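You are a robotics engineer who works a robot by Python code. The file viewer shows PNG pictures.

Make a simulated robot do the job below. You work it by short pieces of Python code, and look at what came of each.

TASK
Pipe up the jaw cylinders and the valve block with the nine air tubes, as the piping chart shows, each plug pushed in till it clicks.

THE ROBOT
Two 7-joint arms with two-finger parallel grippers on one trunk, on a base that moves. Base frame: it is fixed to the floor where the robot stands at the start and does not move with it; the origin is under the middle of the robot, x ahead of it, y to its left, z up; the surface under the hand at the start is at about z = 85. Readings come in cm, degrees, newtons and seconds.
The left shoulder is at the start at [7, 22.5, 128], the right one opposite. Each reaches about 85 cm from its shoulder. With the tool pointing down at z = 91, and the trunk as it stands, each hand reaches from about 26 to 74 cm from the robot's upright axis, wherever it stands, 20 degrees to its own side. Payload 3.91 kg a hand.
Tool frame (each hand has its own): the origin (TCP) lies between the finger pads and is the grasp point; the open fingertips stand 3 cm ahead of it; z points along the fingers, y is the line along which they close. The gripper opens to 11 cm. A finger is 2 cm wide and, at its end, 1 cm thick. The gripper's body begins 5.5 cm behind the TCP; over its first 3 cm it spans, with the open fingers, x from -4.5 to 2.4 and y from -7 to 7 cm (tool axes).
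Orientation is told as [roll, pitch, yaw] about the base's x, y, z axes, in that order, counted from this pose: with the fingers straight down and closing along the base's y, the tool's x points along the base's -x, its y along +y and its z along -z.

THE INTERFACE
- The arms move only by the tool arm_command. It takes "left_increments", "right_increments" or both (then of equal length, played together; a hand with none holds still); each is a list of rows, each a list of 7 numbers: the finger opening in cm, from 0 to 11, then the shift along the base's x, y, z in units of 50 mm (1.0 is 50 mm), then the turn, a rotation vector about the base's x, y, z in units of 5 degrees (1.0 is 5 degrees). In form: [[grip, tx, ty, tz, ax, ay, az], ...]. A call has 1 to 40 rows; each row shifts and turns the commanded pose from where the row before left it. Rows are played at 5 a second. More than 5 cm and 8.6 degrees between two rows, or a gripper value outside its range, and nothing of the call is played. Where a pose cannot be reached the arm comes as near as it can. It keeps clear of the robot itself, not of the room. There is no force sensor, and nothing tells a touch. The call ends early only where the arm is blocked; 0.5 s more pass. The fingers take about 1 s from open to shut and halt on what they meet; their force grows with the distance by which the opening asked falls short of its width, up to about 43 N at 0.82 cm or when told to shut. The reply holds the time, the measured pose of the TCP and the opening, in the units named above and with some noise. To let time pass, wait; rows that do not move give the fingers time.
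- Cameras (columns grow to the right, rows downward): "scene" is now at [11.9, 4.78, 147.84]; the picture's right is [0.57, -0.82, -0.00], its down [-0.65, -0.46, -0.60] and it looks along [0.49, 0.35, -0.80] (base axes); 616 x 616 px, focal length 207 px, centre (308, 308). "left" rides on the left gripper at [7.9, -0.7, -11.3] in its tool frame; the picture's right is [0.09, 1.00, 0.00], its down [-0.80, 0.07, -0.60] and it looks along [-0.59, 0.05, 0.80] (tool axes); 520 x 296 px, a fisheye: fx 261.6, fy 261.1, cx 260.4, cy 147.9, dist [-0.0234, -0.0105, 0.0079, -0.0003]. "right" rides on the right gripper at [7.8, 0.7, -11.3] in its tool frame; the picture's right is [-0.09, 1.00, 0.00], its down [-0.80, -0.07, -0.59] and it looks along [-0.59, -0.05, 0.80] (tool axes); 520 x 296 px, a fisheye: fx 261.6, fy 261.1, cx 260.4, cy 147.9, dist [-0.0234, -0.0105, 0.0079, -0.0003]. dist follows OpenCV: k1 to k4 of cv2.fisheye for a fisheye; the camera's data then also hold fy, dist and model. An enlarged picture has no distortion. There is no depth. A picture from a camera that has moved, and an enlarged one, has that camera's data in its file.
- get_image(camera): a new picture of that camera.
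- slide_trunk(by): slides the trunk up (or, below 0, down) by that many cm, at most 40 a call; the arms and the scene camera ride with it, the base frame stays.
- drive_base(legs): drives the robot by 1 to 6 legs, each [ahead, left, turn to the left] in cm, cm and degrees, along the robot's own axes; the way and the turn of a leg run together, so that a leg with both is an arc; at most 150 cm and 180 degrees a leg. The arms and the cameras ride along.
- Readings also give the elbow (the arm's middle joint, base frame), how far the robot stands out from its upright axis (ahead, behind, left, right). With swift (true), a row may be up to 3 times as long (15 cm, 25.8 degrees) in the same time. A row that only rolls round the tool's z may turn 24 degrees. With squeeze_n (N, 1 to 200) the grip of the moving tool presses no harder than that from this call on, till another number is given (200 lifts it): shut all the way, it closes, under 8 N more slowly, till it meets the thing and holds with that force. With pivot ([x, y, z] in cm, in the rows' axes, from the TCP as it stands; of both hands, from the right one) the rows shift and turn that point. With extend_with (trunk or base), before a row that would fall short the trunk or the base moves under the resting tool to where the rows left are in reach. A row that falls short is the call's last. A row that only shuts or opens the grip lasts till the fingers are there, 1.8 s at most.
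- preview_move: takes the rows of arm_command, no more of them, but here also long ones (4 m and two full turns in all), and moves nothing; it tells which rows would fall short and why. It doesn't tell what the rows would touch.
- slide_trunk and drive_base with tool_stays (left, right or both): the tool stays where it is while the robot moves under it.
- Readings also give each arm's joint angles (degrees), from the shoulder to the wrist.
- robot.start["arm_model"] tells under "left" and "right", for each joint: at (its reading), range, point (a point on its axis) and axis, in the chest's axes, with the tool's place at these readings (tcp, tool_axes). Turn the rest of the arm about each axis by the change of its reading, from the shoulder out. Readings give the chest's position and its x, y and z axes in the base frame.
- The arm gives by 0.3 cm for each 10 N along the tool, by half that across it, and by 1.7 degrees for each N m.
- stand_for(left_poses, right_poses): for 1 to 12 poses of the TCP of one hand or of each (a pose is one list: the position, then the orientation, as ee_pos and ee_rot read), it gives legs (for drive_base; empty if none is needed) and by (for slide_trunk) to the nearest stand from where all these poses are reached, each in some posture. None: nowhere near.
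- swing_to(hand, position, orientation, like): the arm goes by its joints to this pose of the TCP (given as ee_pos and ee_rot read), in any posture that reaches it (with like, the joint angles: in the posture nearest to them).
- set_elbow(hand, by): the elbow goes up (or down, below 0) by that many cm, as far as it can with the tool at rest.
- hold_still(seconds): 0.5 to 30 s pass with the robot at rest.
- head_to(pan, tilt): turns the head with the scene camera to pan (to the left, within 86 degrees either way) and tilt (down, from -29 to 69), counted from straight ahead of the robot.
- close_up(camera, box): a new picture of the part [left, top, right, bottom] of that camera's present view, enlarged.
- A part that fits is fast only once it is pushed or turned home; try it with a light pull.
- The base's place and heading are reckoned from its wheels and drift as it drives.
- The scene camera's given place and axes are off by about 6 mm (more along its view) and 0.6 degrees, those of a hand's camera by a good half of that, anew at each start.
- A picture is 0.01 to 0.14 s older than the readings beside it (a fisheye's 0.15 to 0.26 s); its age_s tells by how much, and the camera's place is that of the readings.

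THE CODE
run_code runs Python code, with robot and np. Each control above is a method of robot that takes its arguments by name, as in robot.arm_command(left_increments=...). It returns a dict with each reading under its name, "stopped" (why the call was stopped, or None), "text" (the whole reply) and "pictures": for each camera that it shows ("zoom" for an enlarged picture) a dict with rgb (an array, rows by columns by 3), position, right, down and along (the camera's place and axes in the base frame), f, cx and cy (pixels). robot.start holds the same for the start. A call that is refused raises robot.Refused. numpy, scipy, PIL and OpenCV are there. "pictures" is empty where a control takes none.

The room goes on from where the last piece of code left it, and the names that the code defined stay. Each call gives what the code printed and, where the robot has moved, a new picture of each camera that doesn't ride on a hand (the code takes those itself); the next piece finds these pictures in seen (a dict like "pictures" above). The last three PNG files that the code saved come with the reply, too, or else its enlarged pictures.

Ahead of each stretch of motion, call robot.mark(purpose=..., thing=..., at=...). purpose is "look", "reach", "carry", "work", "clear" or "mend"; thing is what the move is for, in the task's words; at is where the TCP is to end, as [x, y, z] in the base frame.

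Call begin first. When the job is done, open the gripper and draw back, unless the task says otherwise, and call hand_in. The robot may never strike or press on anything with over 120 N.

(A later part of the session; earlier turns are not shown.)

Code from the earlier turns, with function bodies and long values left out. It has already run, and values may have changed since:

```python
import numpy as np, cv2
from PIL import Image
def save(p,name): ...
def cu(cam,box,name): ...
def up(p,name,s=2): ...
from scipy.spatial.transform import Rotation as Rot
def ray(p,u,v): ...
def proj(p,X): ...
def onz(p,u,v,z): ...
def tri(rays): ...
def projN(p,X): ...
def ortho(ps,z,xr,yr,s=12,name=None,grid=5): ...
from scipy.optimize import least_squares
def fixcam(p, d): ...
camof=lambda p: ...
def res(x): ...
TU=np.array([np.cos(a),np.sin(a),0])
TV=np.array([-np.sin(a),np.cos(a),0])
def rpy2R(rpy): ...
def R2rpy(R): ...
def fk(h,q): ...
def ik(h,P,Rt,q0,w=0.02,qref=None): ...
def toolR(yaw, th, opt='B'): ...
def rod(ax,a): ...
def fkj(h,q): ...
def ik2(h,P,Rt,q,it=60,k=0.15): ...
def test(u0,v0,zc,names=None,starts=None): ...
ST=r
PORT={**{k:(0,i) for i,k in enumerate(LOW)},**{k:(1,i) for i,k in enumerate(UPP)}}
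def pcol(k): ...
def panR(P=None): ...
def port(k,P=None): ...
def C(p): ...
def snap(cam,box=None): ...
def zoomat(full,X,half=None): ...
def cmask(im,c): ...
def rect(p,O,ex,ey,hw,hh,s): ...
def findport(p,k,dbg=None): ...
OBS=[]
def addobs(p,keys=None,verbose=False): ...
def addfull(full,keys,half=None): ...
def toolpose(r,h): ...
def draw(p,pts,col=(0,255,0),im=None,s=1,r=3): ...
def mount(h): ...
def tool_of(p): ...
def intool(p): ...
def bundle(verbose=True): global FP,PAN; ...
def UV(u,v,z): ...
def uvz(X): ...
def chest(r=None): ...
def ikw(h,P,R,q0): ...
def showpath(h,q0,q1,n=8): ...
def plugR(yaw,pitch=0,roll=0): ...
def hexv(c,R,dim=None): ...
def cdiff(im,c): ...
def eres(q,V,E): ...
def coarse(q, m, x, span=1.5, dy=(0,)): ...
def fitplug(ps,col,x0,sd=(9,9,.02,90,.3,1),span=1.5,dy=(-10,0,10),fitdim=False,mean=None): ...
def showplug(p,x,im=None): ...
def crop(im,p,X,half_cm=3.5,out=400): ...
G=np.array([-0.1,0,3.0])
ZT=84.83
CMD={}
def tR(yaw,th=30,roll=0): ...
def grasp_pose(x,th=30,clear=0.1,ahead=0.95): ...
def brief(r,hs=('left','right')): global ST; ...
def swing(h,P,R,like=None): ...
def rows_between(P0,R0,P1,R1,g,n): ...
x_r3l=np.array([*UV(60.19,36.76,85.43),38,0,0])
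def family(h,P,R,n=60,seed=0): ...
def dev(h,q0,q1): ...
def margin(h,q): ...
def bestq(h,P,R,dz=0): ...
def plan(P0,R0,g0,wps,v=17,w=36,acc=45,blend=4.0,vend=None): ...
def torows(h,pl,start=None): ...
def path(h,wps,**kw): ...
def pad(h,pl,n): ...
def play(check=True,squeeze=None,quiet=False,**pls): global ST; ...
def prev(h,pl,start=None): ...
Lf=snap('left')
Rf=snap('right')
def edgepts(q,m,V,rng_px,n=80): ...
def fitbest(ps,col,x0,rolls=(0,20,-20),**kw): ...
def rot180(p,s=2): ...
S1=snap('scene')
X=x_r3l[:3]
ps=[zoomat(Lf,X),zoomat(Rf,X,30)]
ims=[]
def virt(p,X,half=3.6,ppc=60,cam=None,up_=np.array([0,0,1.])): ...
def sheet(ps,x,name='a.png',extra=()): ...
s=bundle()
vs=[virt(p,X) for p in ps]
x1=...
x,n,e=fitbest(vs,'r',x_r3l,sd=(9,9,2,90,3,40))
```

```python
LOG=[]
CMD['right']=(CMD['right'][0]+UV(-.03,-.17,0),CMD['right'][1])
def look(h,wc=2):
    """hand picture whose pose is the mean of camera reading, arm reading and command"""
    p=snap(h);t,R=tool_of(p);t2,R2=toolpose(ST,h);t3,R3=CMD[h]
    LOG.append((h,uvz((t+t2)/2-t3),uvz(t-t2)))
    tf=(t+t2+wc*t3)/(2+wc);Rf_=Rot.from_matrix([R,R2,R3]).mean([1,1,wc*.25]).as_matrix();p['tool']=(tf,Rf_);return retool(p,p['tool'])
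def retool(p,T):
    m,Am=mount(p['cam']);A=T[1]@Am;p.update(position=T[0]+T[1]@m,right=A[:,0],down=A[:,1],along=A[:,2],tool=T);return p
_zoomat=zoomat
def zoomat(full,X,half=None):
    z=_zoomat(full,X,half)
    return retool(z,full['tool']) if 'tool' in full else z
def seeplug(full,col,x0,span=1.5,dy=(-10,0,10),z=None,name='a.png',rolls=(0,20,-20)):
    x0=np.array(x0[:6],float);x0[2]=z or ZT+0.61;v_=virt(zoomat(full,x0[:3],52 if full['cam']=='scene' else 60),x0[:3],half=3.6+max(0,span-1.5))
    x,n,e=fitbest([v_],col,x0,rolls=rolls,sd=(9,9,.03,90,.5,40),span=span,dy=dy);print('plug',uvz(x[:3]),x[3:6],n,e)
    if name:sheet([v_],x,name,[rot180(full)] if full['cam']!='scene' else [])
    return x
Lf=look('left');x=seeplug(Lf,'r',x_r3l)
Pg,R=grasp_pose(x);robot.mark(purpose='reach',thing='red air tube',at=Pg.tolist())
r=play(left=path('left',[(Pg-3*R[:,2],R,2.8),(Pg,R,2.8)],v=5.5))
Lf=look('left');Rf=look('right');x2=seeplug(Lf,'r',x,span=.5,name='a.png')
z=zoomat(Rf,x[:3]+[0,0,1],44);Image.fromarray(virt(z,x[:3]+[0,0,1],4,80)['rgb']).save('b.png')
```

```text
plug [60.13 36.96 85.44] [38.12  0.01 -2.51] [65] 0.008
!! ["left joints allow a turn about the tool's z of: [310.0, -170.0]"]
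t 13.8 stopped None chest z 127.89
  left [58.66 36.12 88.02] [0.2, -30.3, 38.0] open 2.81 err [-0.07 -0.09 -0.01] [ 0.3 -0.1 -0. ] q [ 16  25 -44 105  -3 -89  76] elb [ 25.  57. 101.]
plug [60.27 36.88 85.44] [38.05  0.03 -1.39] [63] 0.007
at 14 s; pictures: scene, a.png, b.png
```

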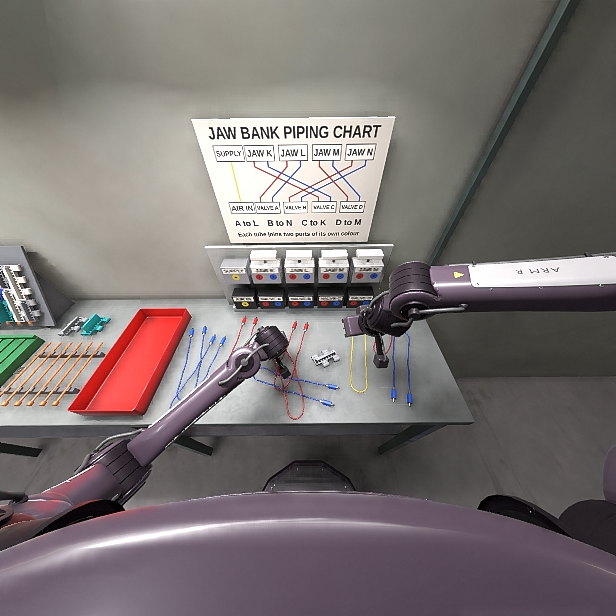

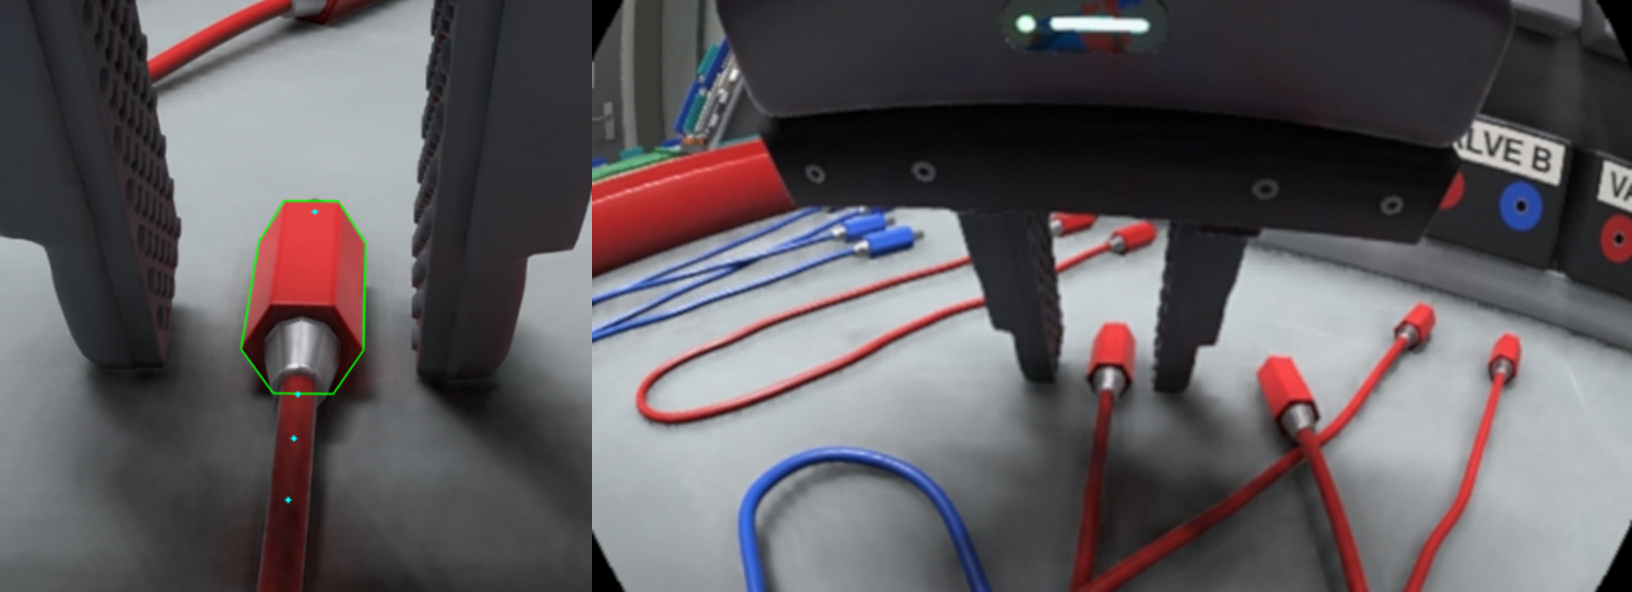

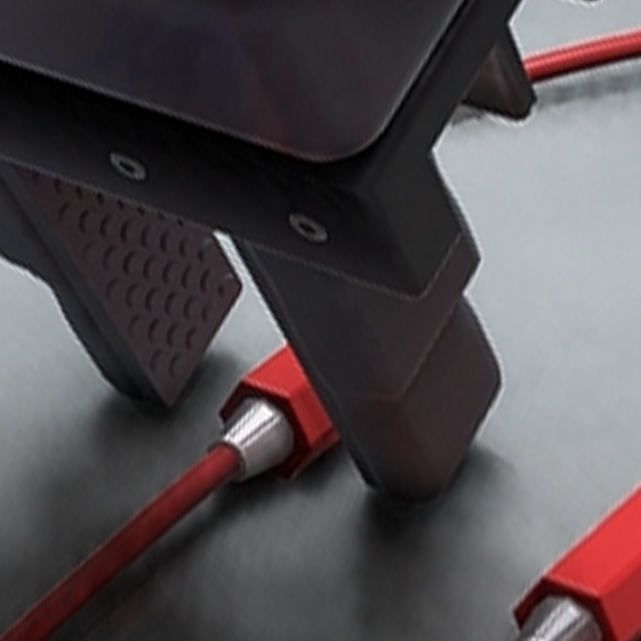

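```python
def grip(h,g,squeeze=None,quiet=False):
    return play(check=False,squeeze=squeeze,quiet=quiet,**{h:[(*CMD[h],g)]})
r=grip('left',0)
R30=toolR(0,30,'A')
HELD={}
def inhand(h,col,full=None,x0=None,name='a.png',sd=(.6,.15,.12,2,4,60),span=0,show=True,rolls=(0,15,-15)):
    """plug pose in a frame that rides on the tool (origin TCP, x along the nominal plug axis, z up when level)"""
    full=full or look(h);t,R=full['tool'];x0=np.array([*(R30@G),0,0,30.]) if x0 is None else np.array(x0[:6])
    z=zoomat(full,t+R@R30.T@x0[:3],60);z=retool(dict(z),(np.zeros(3),R30));v_=virt(z,x0[:3],3.0,75)
    x,n,e=fitbest([v_],col,x0,rolls=rolls,sd=sd,span=span,dy=(0,));HELD[h]=x
    print('in hand',(x[:3]-R30@G).round(2),x[3:6].round(1),n,e)
    if show:sheet([v_],x,name,[rot180(full)])
    return x
Lf=look('left');Rf=look('right');xh=inhand('left','r',Lf,span=.5)
z=zoomat(Rf,x[:3]+[0,0,5],100);Image.fromarray(virt(z,x[:3]+[0,0,5],11,35)['rgb']).save('b.png')
```

```text
!! ["left joints allow a turn about the tool's z of: [310.0, -170.0]"]
t 14.8 stopped None chest z 127.88
  left [58.69 36.1  88.02] [0.1, -30.3, 38.0] open 1.21 err [-0.04 -0.11 -0.01] [ 0.3 -0.2 -0.1] q [ 16  25 -44 105  -3 -89  76] elb [ 25.  57. 101.]
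in hand [-0.21 -0.04  0.  ] [ 2.2  5.2 24.9] [59] 0.019
at 15 s; pictures: scene, a.png, b.png
```

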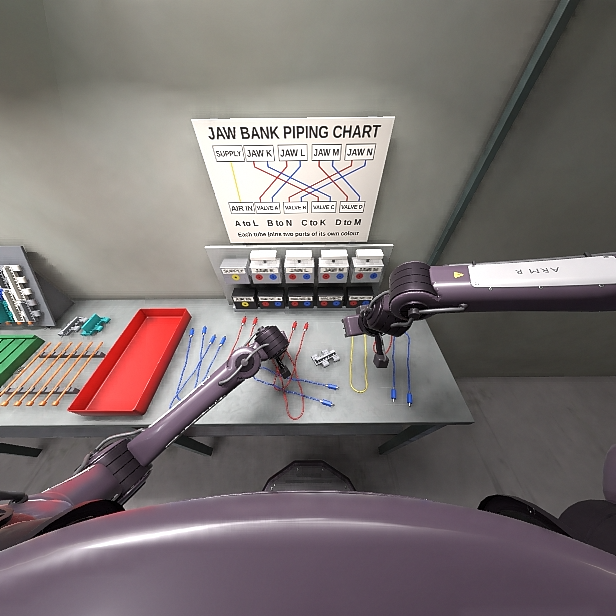

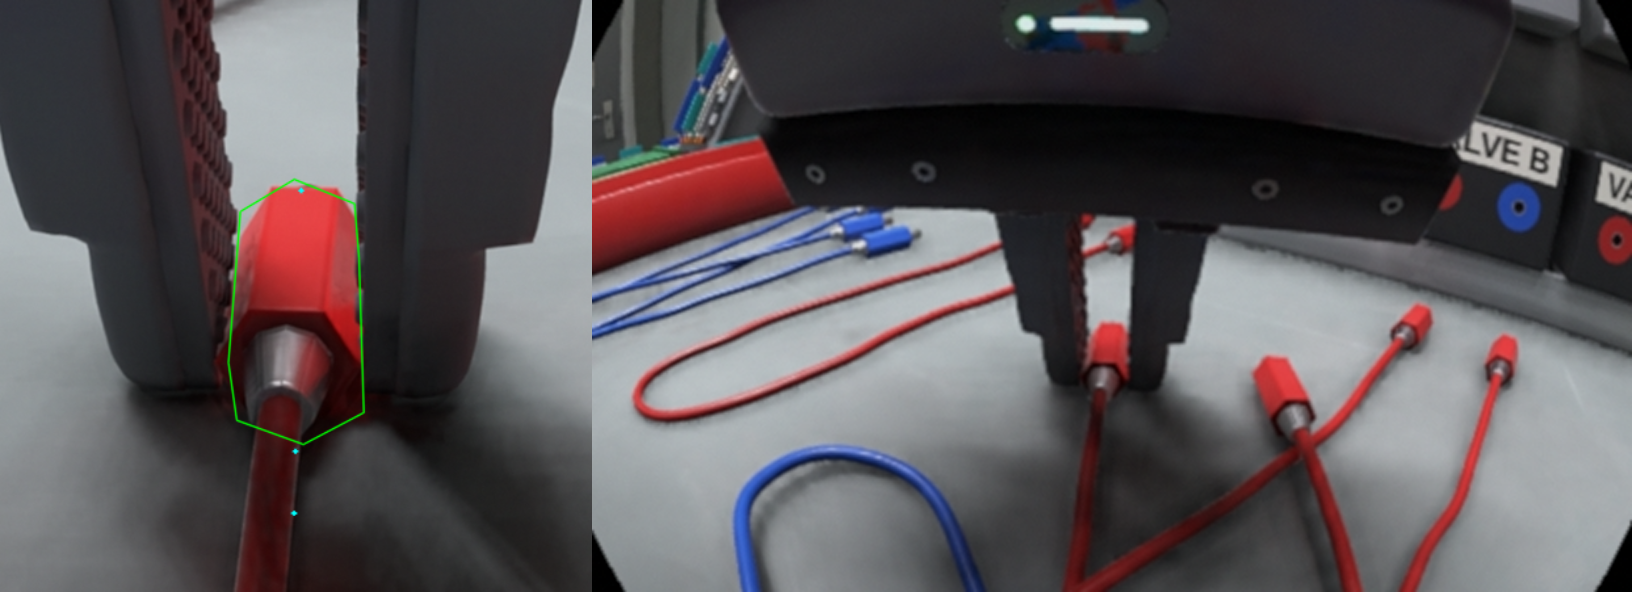

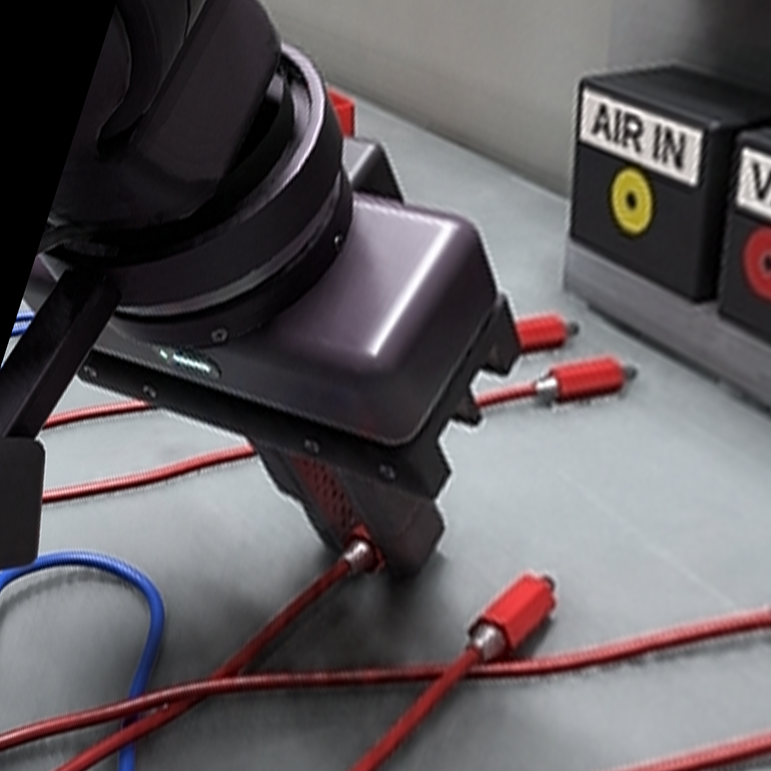

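```python
def hedges(q,rgb,col,x,w):
    V=hexv(x[:3],plugR(*x[3:6]));uv=projN(q,V);sc=q['f']/np.linalg.norm(x[:3]-q['position']);m=cdiff(rgb,col)
    E=[e for e in edgepts(q,m,V,max(3.5,w*sc),n=140)]
    keep=[]
    for a,b,P in E:
        t=np.clip((P-uv[a])@(uv[b]-uv[a])/np.sum((uv[b]-uv[a])**2),0,1);y=(V[a]+t*(V[b]-V[a]))[1]
        if abs(y)<0.53:keep.append((a,b,P))
    lum=cv2.GaussianBlur(np.log(rgb.max(-1).astype(np.float32)+10),(0,0),1.0);cen=projN(q,V[:6].mean(0))
    for a in range(6):
        b=(a+1)%6;nz=(V[a]+V[b])/2-V[:6].mean(0)
        if nz[2]/np.linalg.norm(nz)<0.75:continue
        e=uv[b]-uv[a];nr=np.array([e[1],-e[0]])/np.linalg.norm(e);nr*=np.sign(nr@(cen-uv[a]));rp=max(3.5,min(w,.13)*sc)
        for t in np.linspace(.15,.85,12):
            s_=np.arange(-rp,rp+.1,.25);P=uv[a]+t*e+s_[:,None]*nr
            pr=cv2.remap(lum,P[None,:,0].astype(np.float32),P[None,:,1].astype(np.float32),cv2.INTER_LINEAR)[0];g=pr[:-8]-pr[8:];j=g.argmax()
            if g[j]>0.04 and 0<j<len(g)-1:keep.append((a,b,uv[a]+t*e+(s_[0]+(j+4)*.25)*nr))
    return keep
def inhand(h,col,full=None,x0=None,name='a.png',sd=(.5,.06,.06,.7,3,15),show=True):
    full=full or look(h);t,R=full['tool'];mu=np.array([*(R30@G),0,0,0.]) if x0 is None else np.array(x0[:6]);sd=np.array(sd)
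    z=zoomat(full,t+R@R30.T@mu[:3],50);z=retool(dict(z),(np.zeros(3),R30));q=virt(z,mu[:3],2.4,90);best=None
    for dx in(0,-.35,.35):
        x=mu.copy();x[0]+=dx
        for w in(.25,.18,.12,.08):
            E=hedges(q,q['rgb'],col,x,w)
            s=least_squares(lambda x:np.r_[eres(q,hexv(x[:3],plugR(*x[3:])),E)/.02,np.sinh(np.clip((x-mu)/sd,-20,20))*2],x,loss='cauchy',x_scale=[1,1,1,30,30,30]);x=s.x
        good=(np.abs(s.fun[:len(E)])<1.2).sum()
        if best is None or good>best[0]:best=(good,x,len(E),E)
    x=best[1];HELD[h]=x;print('in hand',(x[:3]-R30@G).round(2),x[3:6].round(1),best[0],'of',best[2])
    if show:
        im=showplug(q,x);uv=projN(q,hexv(x[:3],plugR(*x[3:]))[:6]);cv2.polylines(im,[(uv*16).astype(np.int32)],True,(0,255,0),1,cv2.LINE_AA,4)
        f=rot180(full);Image.fromarray(np.hstack([cv2.resize(im,(592,592)),f])).save(name)
    return x
def plugworld(h,T=None):
    t,R=T or CMD[h];A=R@R30.T;x=HELD[h];return t+A@x[:3],A@plugR(*x[3:6])
def portpose(h,k,gap,roll=0,usepitch=True):
    """tool pose with the hex's front face gap cm before the port"""
    x=HELD[h];Rp=panR()@rod([1,0,0],np.radians(roll));A=Rp@plugR(x[3]*0,x[4] if usepitch else 0,0).T
    c=port(k)-Rp[:,0]*(gap+1.3);return c-A@x[:3],A@R30
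xh=inhand('left','r',Lf,name='c.png')
P,R=portpose('left','Ar',2.5,usepitch=False);P0,R0_=CMD['left']
robot.mark(purpose='carry',thing='red air tube',at=P.tolist())
mid=P0+[0,0,4.5]+1.5*TU;pl=path('left',[(mid,R0_,0),(P-3*TU,R,0),(P,R,0)],v=12);r=play(left=pl)
Lf=look('left');Rf=look('right');xh=inhand('left','r',Lf,x0=xh)
c,_=plugworld('left');z=zoomat(Rf,c+1.5*TU,40);vr=virt(z,c+1.5*TU,4,80);Image.fromarray(vr['rgb']).save('b.png')
```

```text
in hand [-0.03 -0.02  0.  ] [-0.4 -0.3 -0.1] 41 of 41
!! ["left joints allow a turn about the tool's z of: [330.0, -140.0]"]
t 17.2 stopped None chest z 127.95
  left [70.31 38.3  93.29] [0.2, -30.3, 9.4] open 1.21 err [-0.08 -0.1  -0.14] [ 0.2 -0.2 -0. ] q [ 20   7 -13  92 -24 -79  37] elb [ 28.  49. 100.]
in hand [ 0.09 -0.   -0.05] [-0.5  1.4  2.5] 23 of 23
at 18 s; pictures: scene, c.png, a.png, b.png
```

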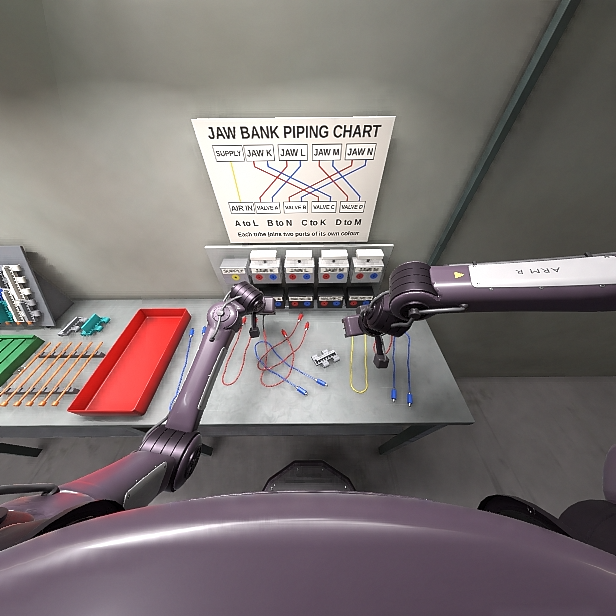

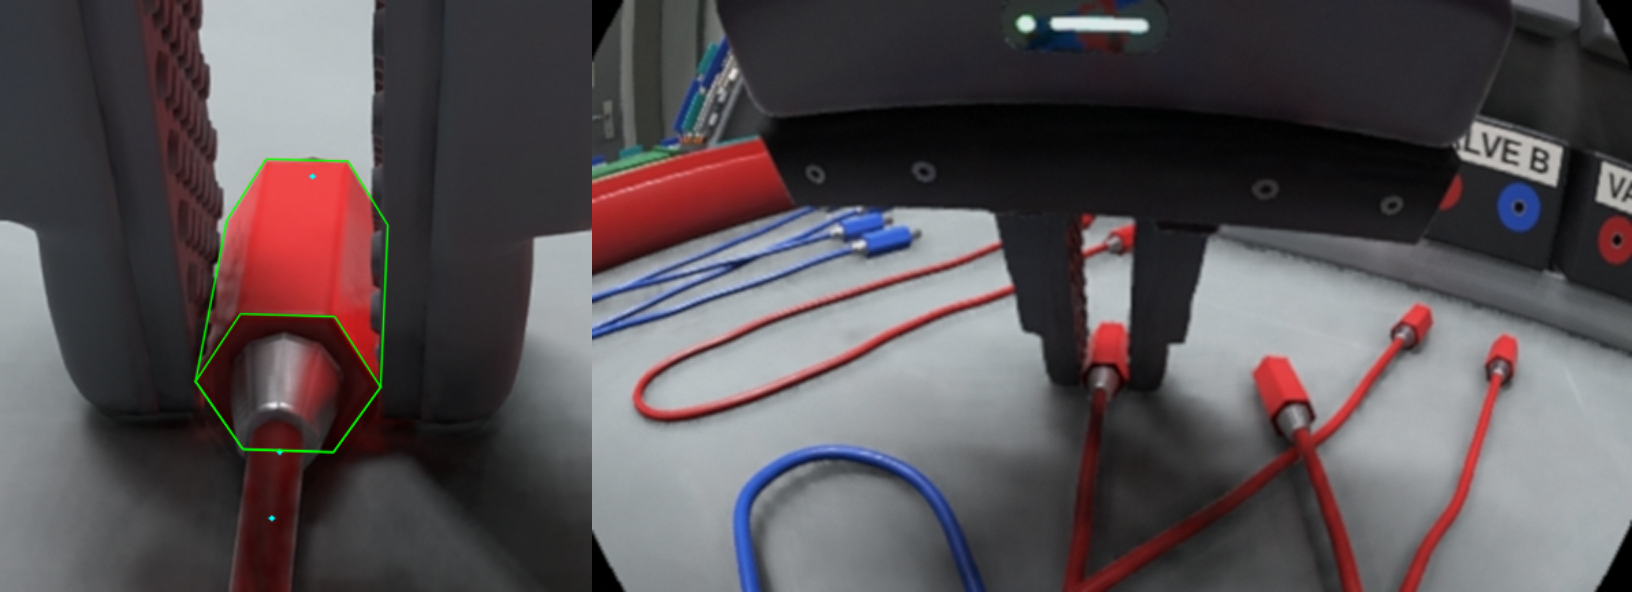

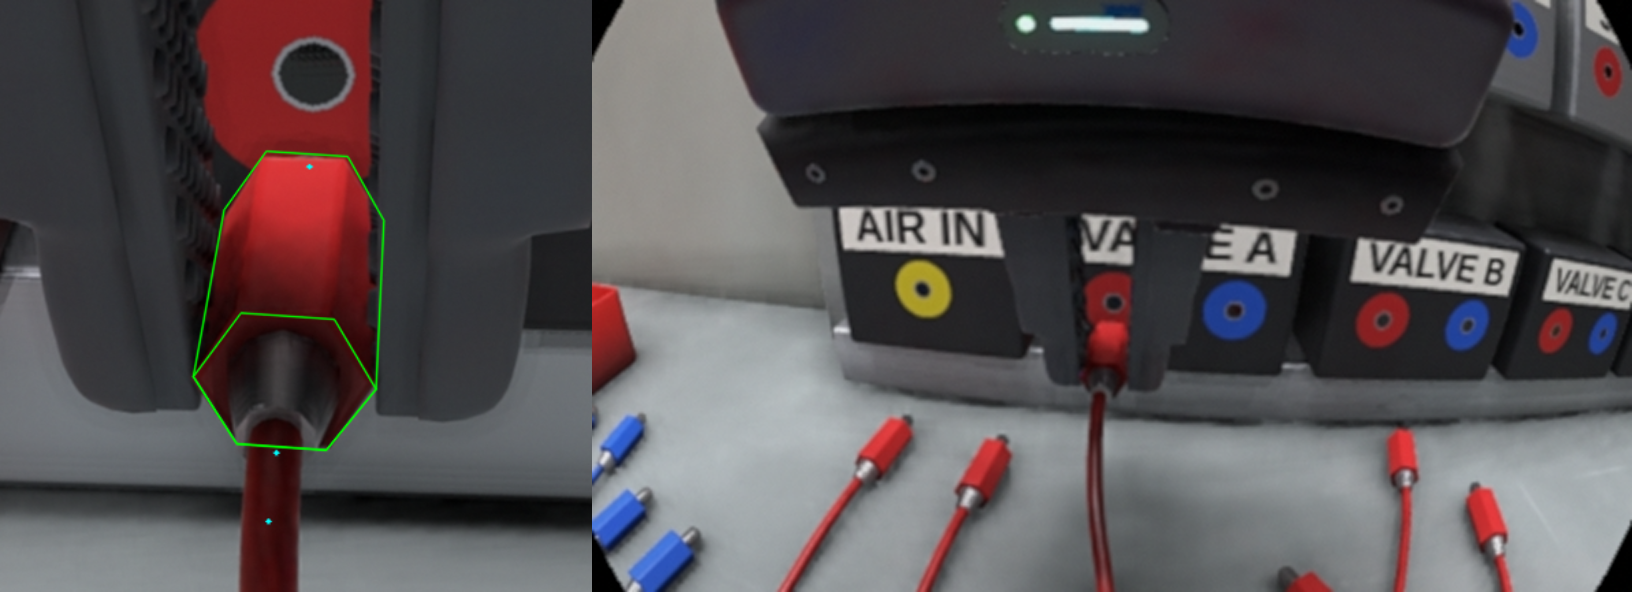

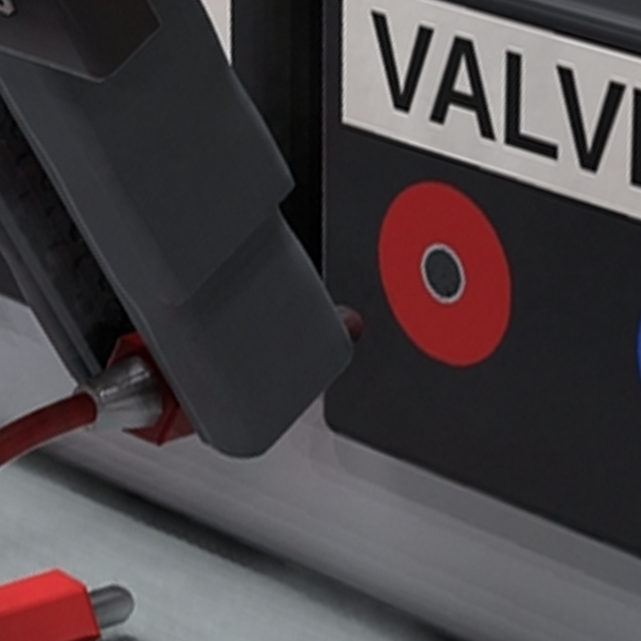

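```python
def findhole(p,k):
    q=C(p);R=panR();O=port(k);s=80;im=rect(q,O,-R[:,1],-R[:,2],1.1,1.1,s);m=cv2.GaussianBlur(cmask(im,pcol(k)),(0,0),1.2)
    n=m.shape[0];c0=n//2;yy,xx=np.mgrid[-45:46,-45:46];rr=np.hypot(xx,yy)/s;o=(rr>.4)&(rr<.52);i_=rr<.33
    cc=cv2.filter2D(m,-1,(o/o.sum()-i_/i_.sum()).astype(np.float32));w=44;sub=cc[c0-w:c0+w+1,c0-w:c0+w+1];iy,ix=np.unravel_index(sub.argmax(),sub.shape)
    if sub.max()<.1:return None
    c=np.array([ix-w+c0,iy-w+c0],float);pts=[]
    for a in np.arange(0,2*np.pi,np.pi/24):
        t=np.arange(.27,.47,.004)*s;xs=(c[0]+t*np.cos(a)).astype(np.float32);ys=(c[1]+t*np.sin(a)).astype(np.float32)
        pr=cv2.remap(m,xs[None],ys[None],cv2.INTER_LINEAR)[0];lo,hi=pr[:8].min(),pr[-6:].mean()
        if hi-lo<.12:continue
        j=np.argmax(pr>(hi+lo)/2)
        if j>0:pts.append([xs[j],ys[j]])
    if len(pts)<24:return None
    pts=np.array(pts);f=least_squares(lambda x:np.hypot(*(pts-x[:2]).T)-x[2],[*c,.36*s],loss='cauchy',f_scale=.8)
    if (np.abs(f.fun)<2).sum()<22:return None
    return proj(q,O-R[:,1]*(f.x[0]-c0)/s-R[:,2]*(f.x[1]-c0)/s),f.x[2]/s
def localize(h,full,k,keep=True,maxd=14):
    """tool pose in the panel's frame, from the ports in this picture"""
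    ob=[];t,R=full['tool']
    for kk in PORT:
        if np.linalg.norm(port(kk)-port(k))>maxd:continue
        uv=proj(C(full),port(kk))
        if not(12<uv[0]<508 and 12<uv[1]<284):continue
        z=zoomat(full,port(kk),44);f=findhole(z,kk) if kk==k else findport(z,kk)
        if f is not None:ob.append(({a:b for a,b in z.items() if a!='rgb'},kk,f[0]))
    def res(e):
        T=(t+e[:3],Rot.from_rotvec(np.radians(e[3:])).as_matrix()@R);r=[]
        for q,kk,uv in ob:
            qq=C(retool(dict(q),T));r+=list((proj(qq,port(kk))-uv)*((port(kk)-qq['position'])@qq['along'])/q['f']/(.008 if kk==k else .025))
        return np.r_[r,e/([.08]*3+[.15]*3)]
    s=least_squares(res,np.zeros(6),loss='soft_l1');e=s.x
    if keep:OBS.extend(ob)
    print('ports',[o[1] for o in ob],'shift',uvz(e[:3]),e[3:],'res',np.abs(s.fun[:-6]).max().round(1) if ob else None)
    return (t+e[:3],Rot.from_rotvec(np.radians(e[3:])).as_matrix()@R),[o[1] for o in ob]
def tiperr(h,k,T):
    c,Rp=plugworld(h,T);tip=c+Rp[:,0]*2.3;d=panR().T@(tip-port(k));a=panR().T@Rp[:,0]
    return d,np.degrees([a[1],a[2]])
HELD['left']=np.array([*(R30@G+[-.03,-.02,0]),-.4,-.3,0])
T,got=localize('left',Lf,'Ar');print('tip-port (along,left,up), angles',*tiperr('left','Ar',T))
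print(addfull(Rf,['Ar','Ab','Br','Bb','Cb','Db','SUP']))
s=bundle()
T,got=localize('left',Lf,'Ar',keep=False);print('tip-port (along,left,up), angles',*tiperr('left','Ar',T))
Tr,_=localize('right',Rf,'Ar',keep=False,maxd=40)
c,Rp=plugworld('left',T);z=retool(zoomat(Rf,c+1.5*TU,30),Tr);vr=virt(z,c+1.5*TU,3,120);im=showplug(vr,np.r_[c,9.5-.4,-.3,0])
for X in (c+Rp[:,0]*2.3,port('Ar')):a=proj(vr,X);cv2.circle(im,(int(a[0]),int(a[1])),4,(0,255,0),1)
Image.fromarray(im).save('b.png')
```

```text
ports ['AIR', 'Ar', 'Ab', 'Br'] shift [-0.02 -0.02 -0.18] [0.03 0.03 0.04] res 0.6
tip-port (along,left,up), angles [-1.52 -0.04 -0.26] [-0.34 -0.17]
['Ar', 'Ab', 'Br', 'Bb', 'Cb', 'Db', 'SUP']
PAN [75.61 22.74 90.97  9.53 -0.02 -0.1  11.    4.6   7.69 12.99] 
 sd [0.12 0.06 0.1  0.1  0.09 0.12 0.01 0.01 0.02 0.02] rms 0.42 8 views FP [-0.03  0.09 -0.  ]
scene [ 0.62  0.2   0.56 -0.04 -0.02  0.63] [0.16 0.16 0.16 0.14 0.13 0.11]
left [-0.06 -0.16 -0.   -0.04 -0.28 -0.03] [0.04 0.05 0.13 0.13 0.12 0.09]
right [-0.11  0.05 -0.28  0.07 -0.15 -0.18] [0.04 0.05 0.13 0.14 0.11 0.09]
ports ['AIR', 'Ar', 'Ab', 'Br'] shift [-0.01 -0.01 -0.12] [0.02 0.03 0.02] res 0.2
tip-port (along,left,up), angles [-1.5  -0.04 -0.28] [-0.36 -0.18]
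ports ['Ar', 'Ab', 'Br', 'Bb', 'Cb', 'Db', 'SUP'] shift [-0.01  0.01 -0.01] [-0.   -0.09 -0.06] res 0.5
at 18 s; pictures: b.png
```

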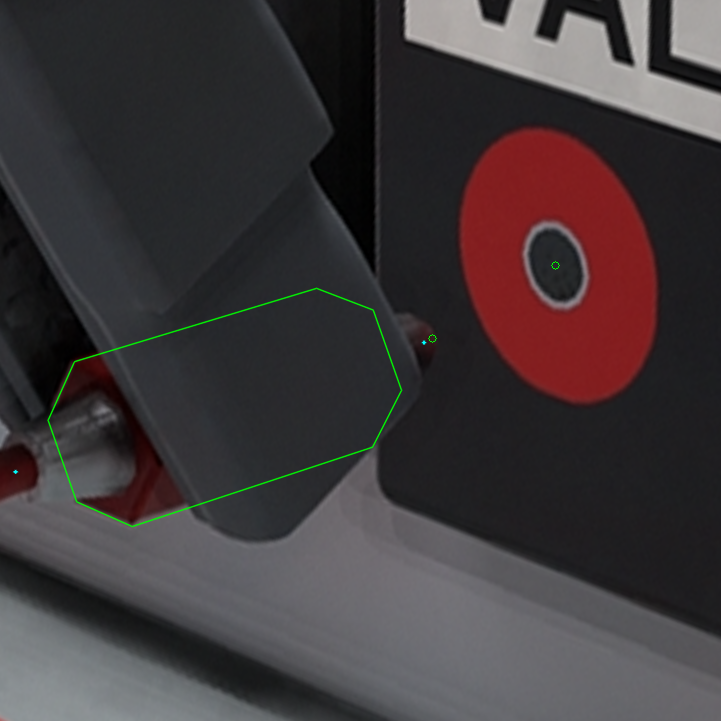

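```python
d,ang=tiperr('left','Ar',T);Rp=panR();P0,R0_=CMD['left']
Pface=P0-Rp@d   # commanded TCP with the tip at the face
robot.mark(purpose='work',thing='red plug into valve A',at=(Pface+1.0*Rp[:,0]).tolist())
pl=path('left',[(Pface-.7*Rp[:,0],R0_,0),(Pface+1.25*Rp[:,0],R0_,0)],v=2.0,blend=.3);r=play(left=pl)
def status(h,k,col,other=None,name='a.png'):
    f=look(h,wc=0.3);T,got=localize(h,f,k,keep=False);x=HELD[h].copy();xn=inhand(h,col,f,x0=x,name=name);HELD[h]=x
    d,a=tiperr(h,k,T);print('tip-port',d,'angles',a,'give (cmd-true)',panR().T@(CMD[h][0]-T[0]))
    if other:
        fo=look(other);z=zoomat(fo,port(k),30);Image.fromarray(virt(z,port(k)-1.5*TU,3.2,100)['rgb']).save('b.png')
    return T
T=status('left','Ar','r','right')
```

```text
!! ["left joints allow a turn about the tool's z of: [330.0, -140.0]"]
t 19.8 stopped None chest z 127.89
  left [72.71 38.37 93.63] [0.3, -29.4, 9.2] open 1.21 err [-0.43 -0.06 -0.08] [ 0.2  0.7 -0.2] q [ 25   6 -12  85 -24 -78  36] elb [ 30.  48. 102.]
ports ['AIR', 'Ab', 'Br'] shift [-0.03  0.02 -0.08] [ 0.03  0.02 -0.01] res 0.2
in hand [ 0.14 -0.01 -0.  ] [-0.4 10.  26.1] 18 of 25
tip-port [ 0.88 -0.   -0.  ] angles [-0.6 -0.9] give (cmd-true) [0.36 0.02 0.16]
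at 20 s; pictures: scene, a.png, b.png
```

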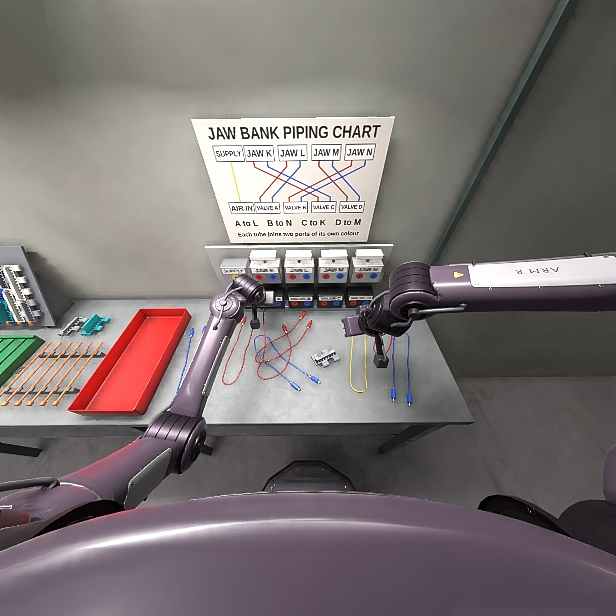

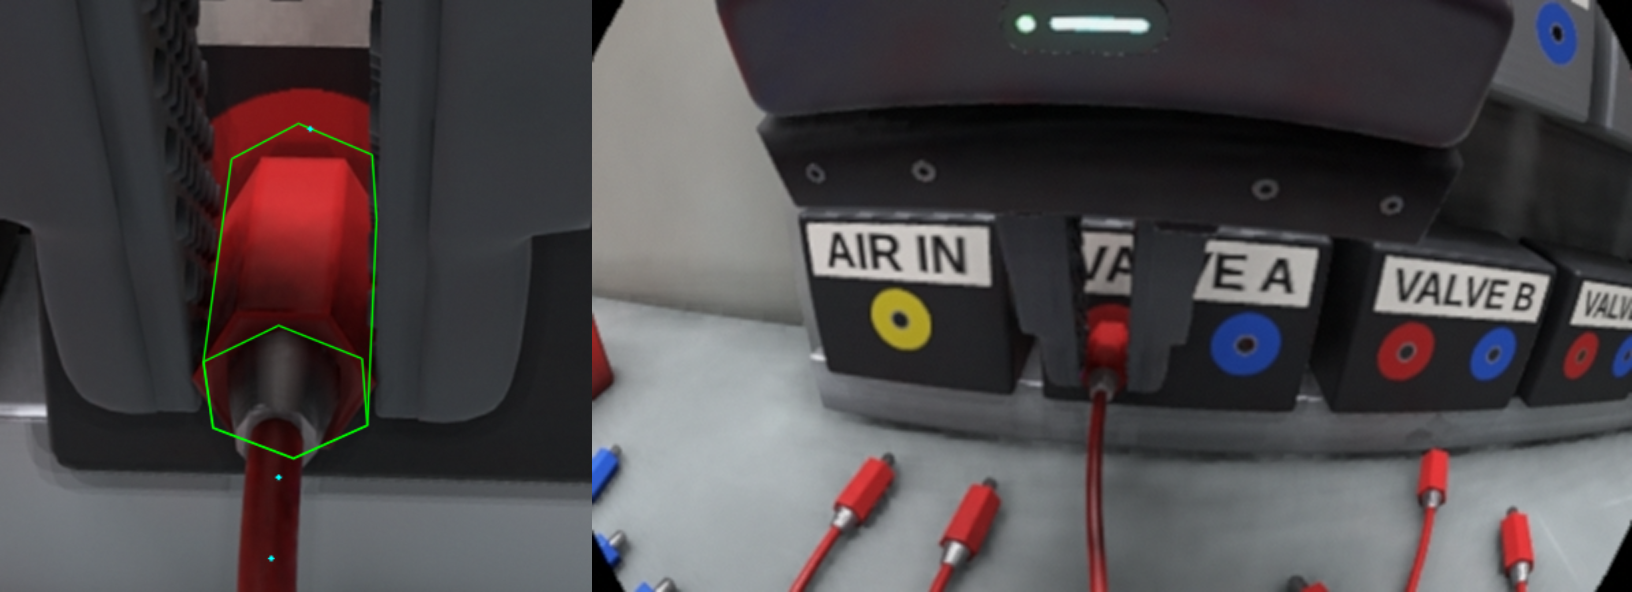

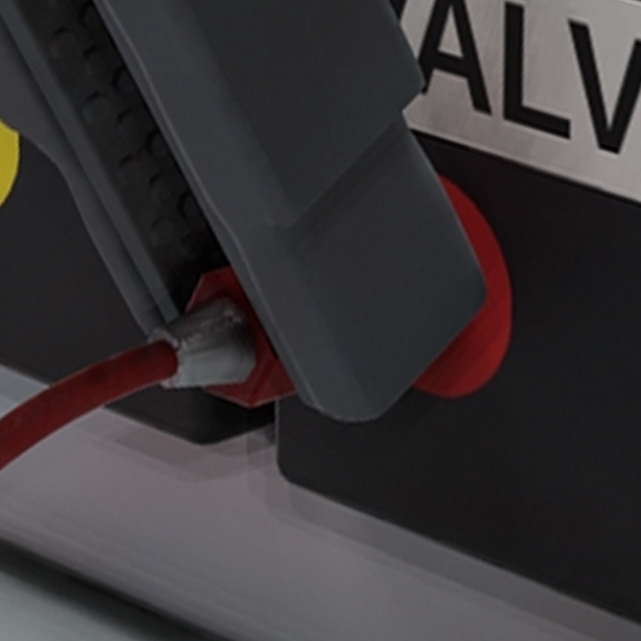

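```python
def depth(h,k,name='a.png',other=None):
    f=look(h,wc=0.3);T,got=localize(h,f,k,keep=False)
    d,a=tiperr(h,k,T);print('tip-port',d,'angles',a,'give (cmd-true)',panR().T@(CMD[h][0]-T[0]))
    t,R=f['tool'];z=zoomat(f,t+R@R30.T@HELD[h][:3],50);z=retool(dict(z),(np.zeros(3),R30));q=virt(z,HELD[h][:3],2.4,90);im=showplug(q,HELD[h])
    if name:Image.fromarray(np.hstack([cv2.resize(im,(592,592)),rot180(f)])).save(name)
    return d,im
P0,R0_=CMD['left'];r=play(left=path('left',[(P0+.35*Rp[:,0],R0_,0)],v=1.5))
d,im=depth('left','Ar')
```

```text
!! ["left joints allow a turn about the tool's z of: [330.0, -140.0]"]
t 21.0 stopped None chest z 127.91
  left [73.05 38.38 93.44] [0.4, -29.2, 9.1] open 1.21 err [-0.44 -0.04 -0.28] [ 0.2  0.9 -0.2] q [ 26   6 -12  84 -24 -78  36] elb [ 31.  48. 102.]
ports ['AIR', 'Ab', 'Br'] shift [-0.12  0.03  0.12] [-0.03 -0.01  0.01] res 0.4
tip-port [ 1.05 -0.01 -0.02] angles [-0.61 -1.18] give (cmd-true) [0.53 0.03 0.16]
at 21 s; pictures: scene, a.png
```

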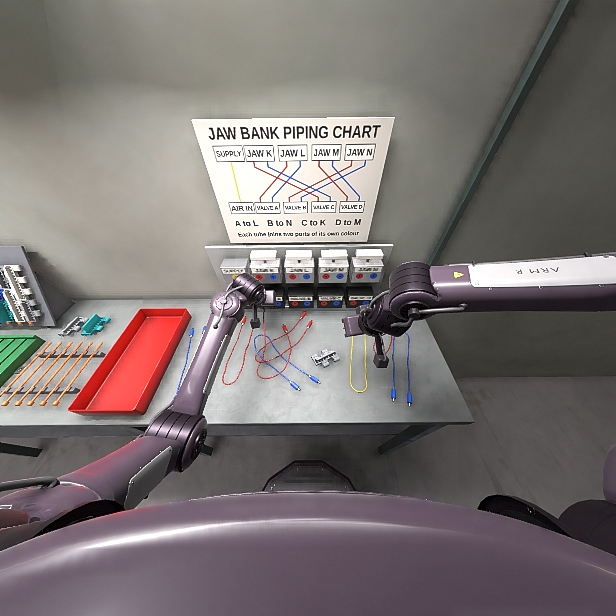

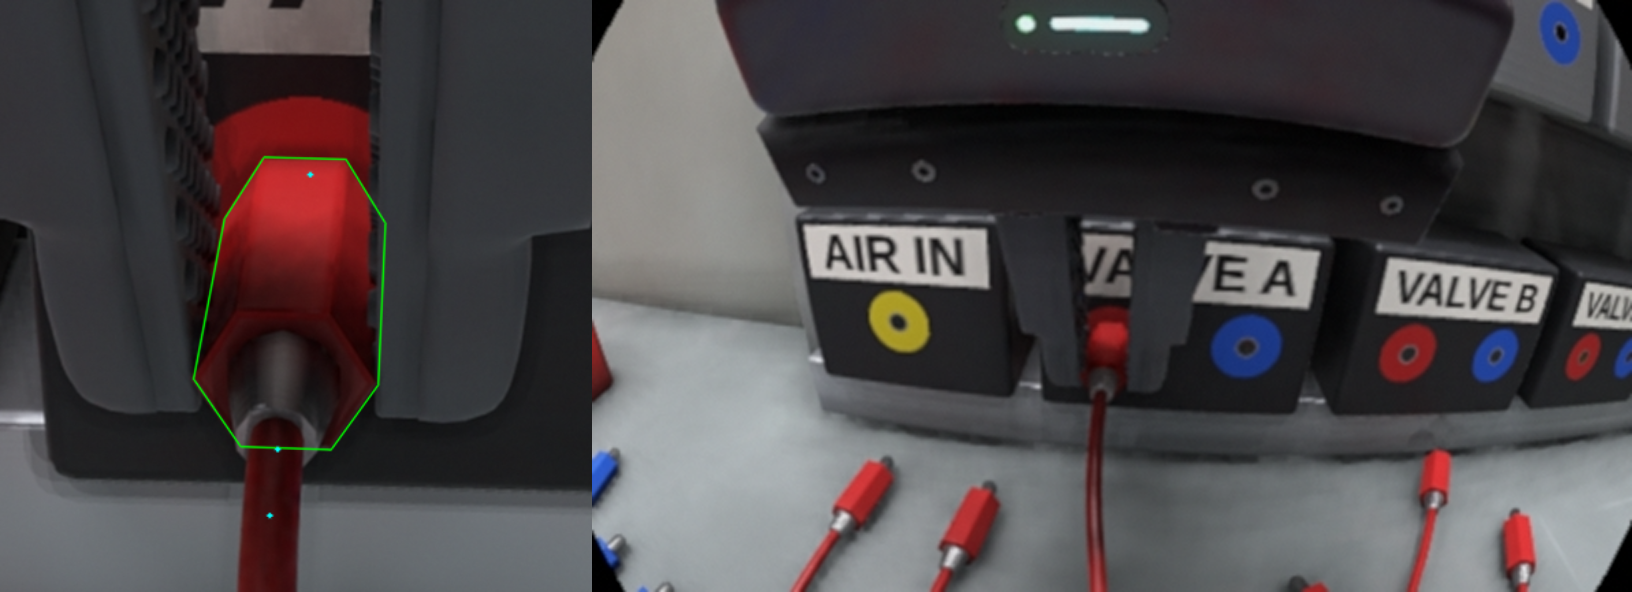

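```python
_play=play
def play(check=True,squeeze=None,quiet=False,**pls):
    import io,contextlib
    b=io.StringIO()
    try:
        with contextlib.redirect_stdout(b):r=_play(check=check,squeeze=squeeze,quiet=quiet,**pls)
    finally:
        for l in b.getvalue().split('\n'):
            if l and not(l.startswith('!!') and l.count('joints allow')==l.count('", "')+1):print(l)
    return r
P0,R0_=CMD['left'];r=play(left=path('left',[(P0+.25*Rp[:,0],R0_,0)],v=1.5))
d,im1=depth('left','Ar',name=None)
robot.mark(purpose='work',thing='light pull on red plug in valve A',at=(P0-.8*Rp[:,0]).tolist())
r=play(left=path('left',[(P0-.8*Rp[:,0],R0_,0)],v=2.5))
d,im2=depth('left','Ar',name=None);Image.fromarray(np.hstack([im1,im2])).save('a.png')
```

```text
t 21.5 stopped None chest z 127.92
  left [73.07 38.36 93.45] [0.5, -28.9, 9.2] open 1.21 err [-0.67 -0.06 -0.27] [ 0.3  1.2 -0.1] q [ 26   6 -12  83 -24 -78  36] elb [ 31.  48. 102.]
ports ['AIR', 'Ab', 'Br'] shift [-0.17 -0.01  0.05] [-0.01  0.   -0.05] res 0.6
tip-port [ 1.04 -0.01 -0.02] angles [-0.47 -1.45] give (cmd-true) [0.77 0.04 0.14]
t 22.3 stopped None chest z 127.92
  left [73.03 38.36 93.4 ] [0.2, -29.9, 9.4] open 1.21 err [ 0.34 -0.07 -0.31] [ 0.2  0.2 -0. ] q [ 25   6 -13  86 -24 -78  36] elb [ 30.  49. 102.]
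ports ['AIR', 'Ab', 'Br'] shift [-0.06  0.    0.06] [ 0.01  0.   -0.01] res 0.3
tip-port [ 1.04 -0.01 -0.01] angles [-0.39 -0.52] give (cmd-true) [-0.24  0.04  0.19]
at 22 s; pictures: scene, a.png
```

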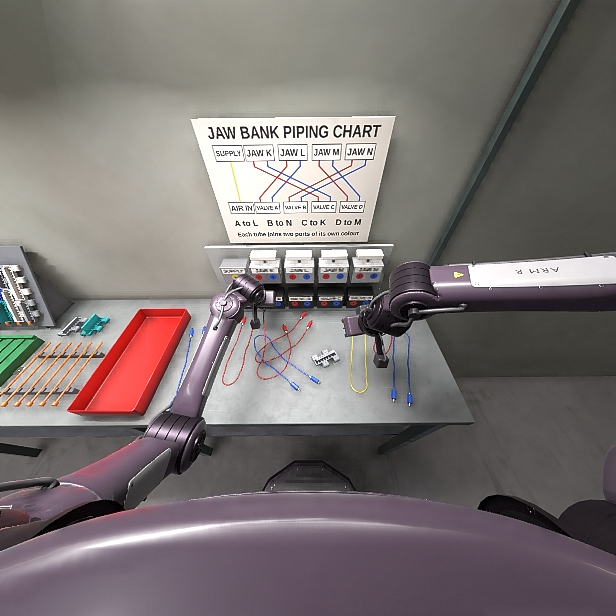

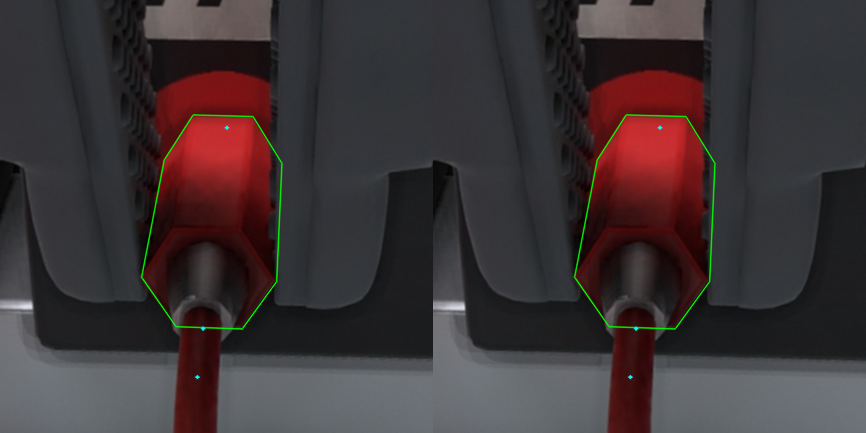

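```python
def bench(name='a.png',ur=(34,84),vr=(-20,72),s=14,z=None,extra=()):
    S=snap('scene');ps=[]
    us=np.arange(ur[1],ur[0],-1/s);vs=np.arange(vr[1],vr[0],-1/s)
    X=us[:,None,None]*TU+vs[None,:,None]*TV+np.array([0,0,z or ZT+.45]);uv=projN(C(S),X);lo=uv.reshape(-1,2).min(0);hi=uv.reshape(-1,2).max(0)
    out=np.zeros(X.shape,np.uint8);nx=int(np.ceil((hi[0]-lo[0])/120));w=(hi[0]-lo[0])/nx;hh=max(w,hi[1]-lo[1])/2+2;cy=(lo[1]+hi[1])/2
    for i in range(nx):
        cx=lo[0]+w*(i+.5);p=snap('scene',[cx-hh,cy-hh,cx+hh,cy+hh]);uv=projN(C(p),X).astype(np.float32)
        m=(uv>=1).all(-1)&(uv<614).all(-1);out[m]=cv2.remap(p['rgb'],uv[...,0],uv[...,1],cv2.INTER_CUBIC)[m]
    ov=out.copy()
    for u in range(int(np.ceil(ur[0]/5))*5,int(ur[1]),5):cv2.line(ov,(0,int((ur[1]-u)*s)),(out.shape[1],int((ur[1]-u)*s)),(0,0,0),1)
    for v in range(int(np.ceil(vr[0]/5))*5,int(vr[1]),5):cv2.line(ov,(int((vr[1]-v)*s),0),(int((vr[1]-v)*s),out.shape[0]),(0,0,0),1)
    out=cv2.addWeighted(out,.85,ov,.15,0)
    for u in range(int(np.ceil(ur[0]/5))*5,int(ur[1]),5):cv2.putText(out,str(u),(2,int((ur[1]-u)*s)+4),0,.45,(0,255,0),1)
    for v in range(int(np.ceil(vr[0]/5))*5,int(vr[1]),5):cv2.putText(out,str(v),(int((vr[1]-v)*s)-8,out.shape[0]-4),0,.45,(0,255,0),1)
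    Image.fromarray(out).save(name);return S
S=bench()
def plug0(u,v,yaw):return np.array([*UV(u,v,ZT+.61),yaw,0,0])
x_b2r=seeplug(S,'b',plug0(63.2,52.7,0),name='b.png')
```

```text
Traceback (most recent call last):
  File "code35", line 19, in <module>
    x_b2r=seeplug(S,'b',plug0(63.2,52.7,0),name='b.png')
  File "code28", line 17, in seeplug
    x,n,e=fitbest([v_],col,x0,rolls=rolls,sd=(9,9,.03,90,.5,40),span=span,dy=dy);print('plug',uvz(x[:3]),x[3:6],n,e)
          ~~~~~~~^^^^^^^^^^^^^^^^^^^^^^^^^^^^^^^^^^^^^^^^^^^^^^^^^^^^^^^^^^^^^^^
  File "code25", line 31, in fitbest
    return best[1:]
           ~~~~^^^^
TypeError: 'NoneType' object is not subscriptable
at 22 s; pictures: a.png
```

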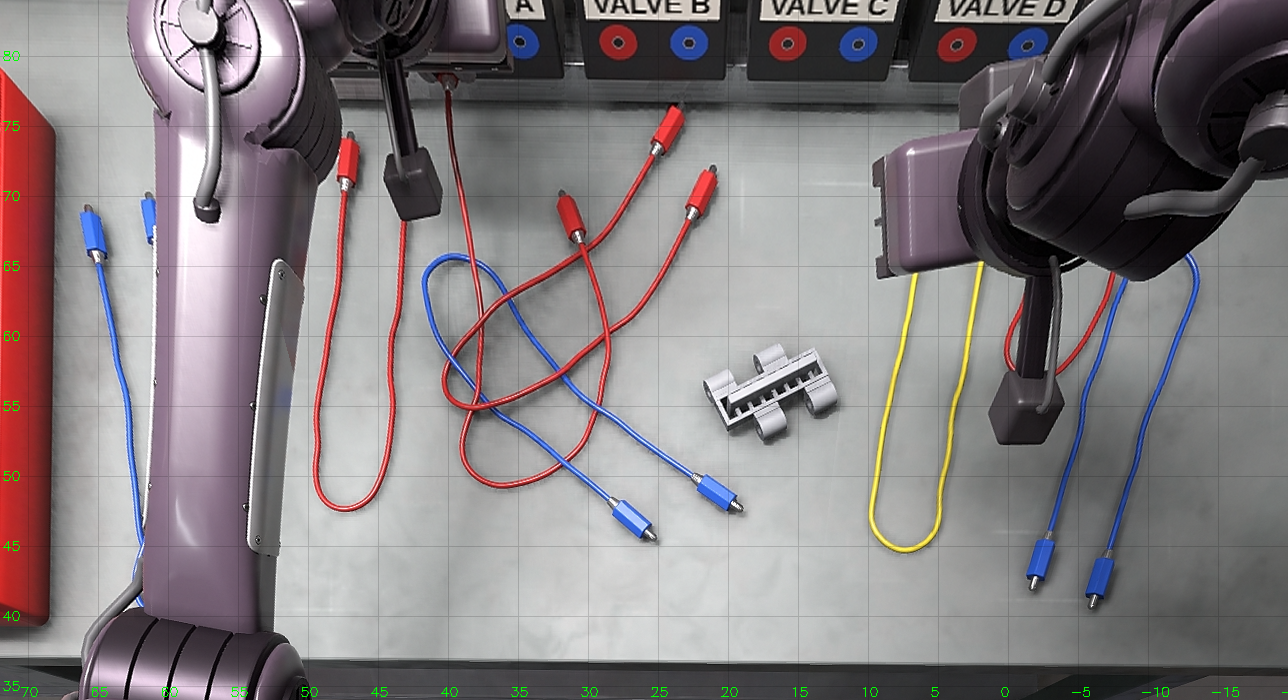

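```python
Rf=look('right');Lf=look('left')
Tl,_=localize('left',Lf,'Ar',keep=False);retool(Lf,Tl)
xa=seeplug(Rf,'r',plug0(74.8,24.3,-15),name='a.png');xb=seeplug(Lf,'r',plug0(74.8,24.3,-15),name='b.png')
xc=seeplug(S,'r',plug0(74.8,24.3,-15),name=None)
z=zoomat(Rf,UV(75.5,24,87),50);vr=virt(z,UV(75.5,24,87),5,70);im=vr['rgb'].copy()
for u,zz,c in((75.6,87.5,(0,255,0)),(76.6,84.85,(255,255,0)),(75.6,84.85,(0,255,255))):
    a,b=proj(vr,UV(u,29,zz)),proj(vr,UV(u,19,zz));cv2.line(im,tuple(a.astype(int)),tuple(b.astype(int)),c,1)
Image.fromarray(im).save('c.png')
```

```text
ports ['AIR', 'Ab', 'Br'] shift [ 0.04 -0.01 -0.03] [ 0.04  0.01 -0.02] res 0.2
plug [74.95 24.72 85.44] [-19.82   0.01 -39.13] [63] 0.007
plug [74.55 24.13 85.44] [-20.51   0.12  -0.27] [67] 0.004
plug [74.55 24.31 85.44] [-19.58   0.01   0.64] [67] 0.007
at 22 s; pictures: a.png, b.png, c.png
```

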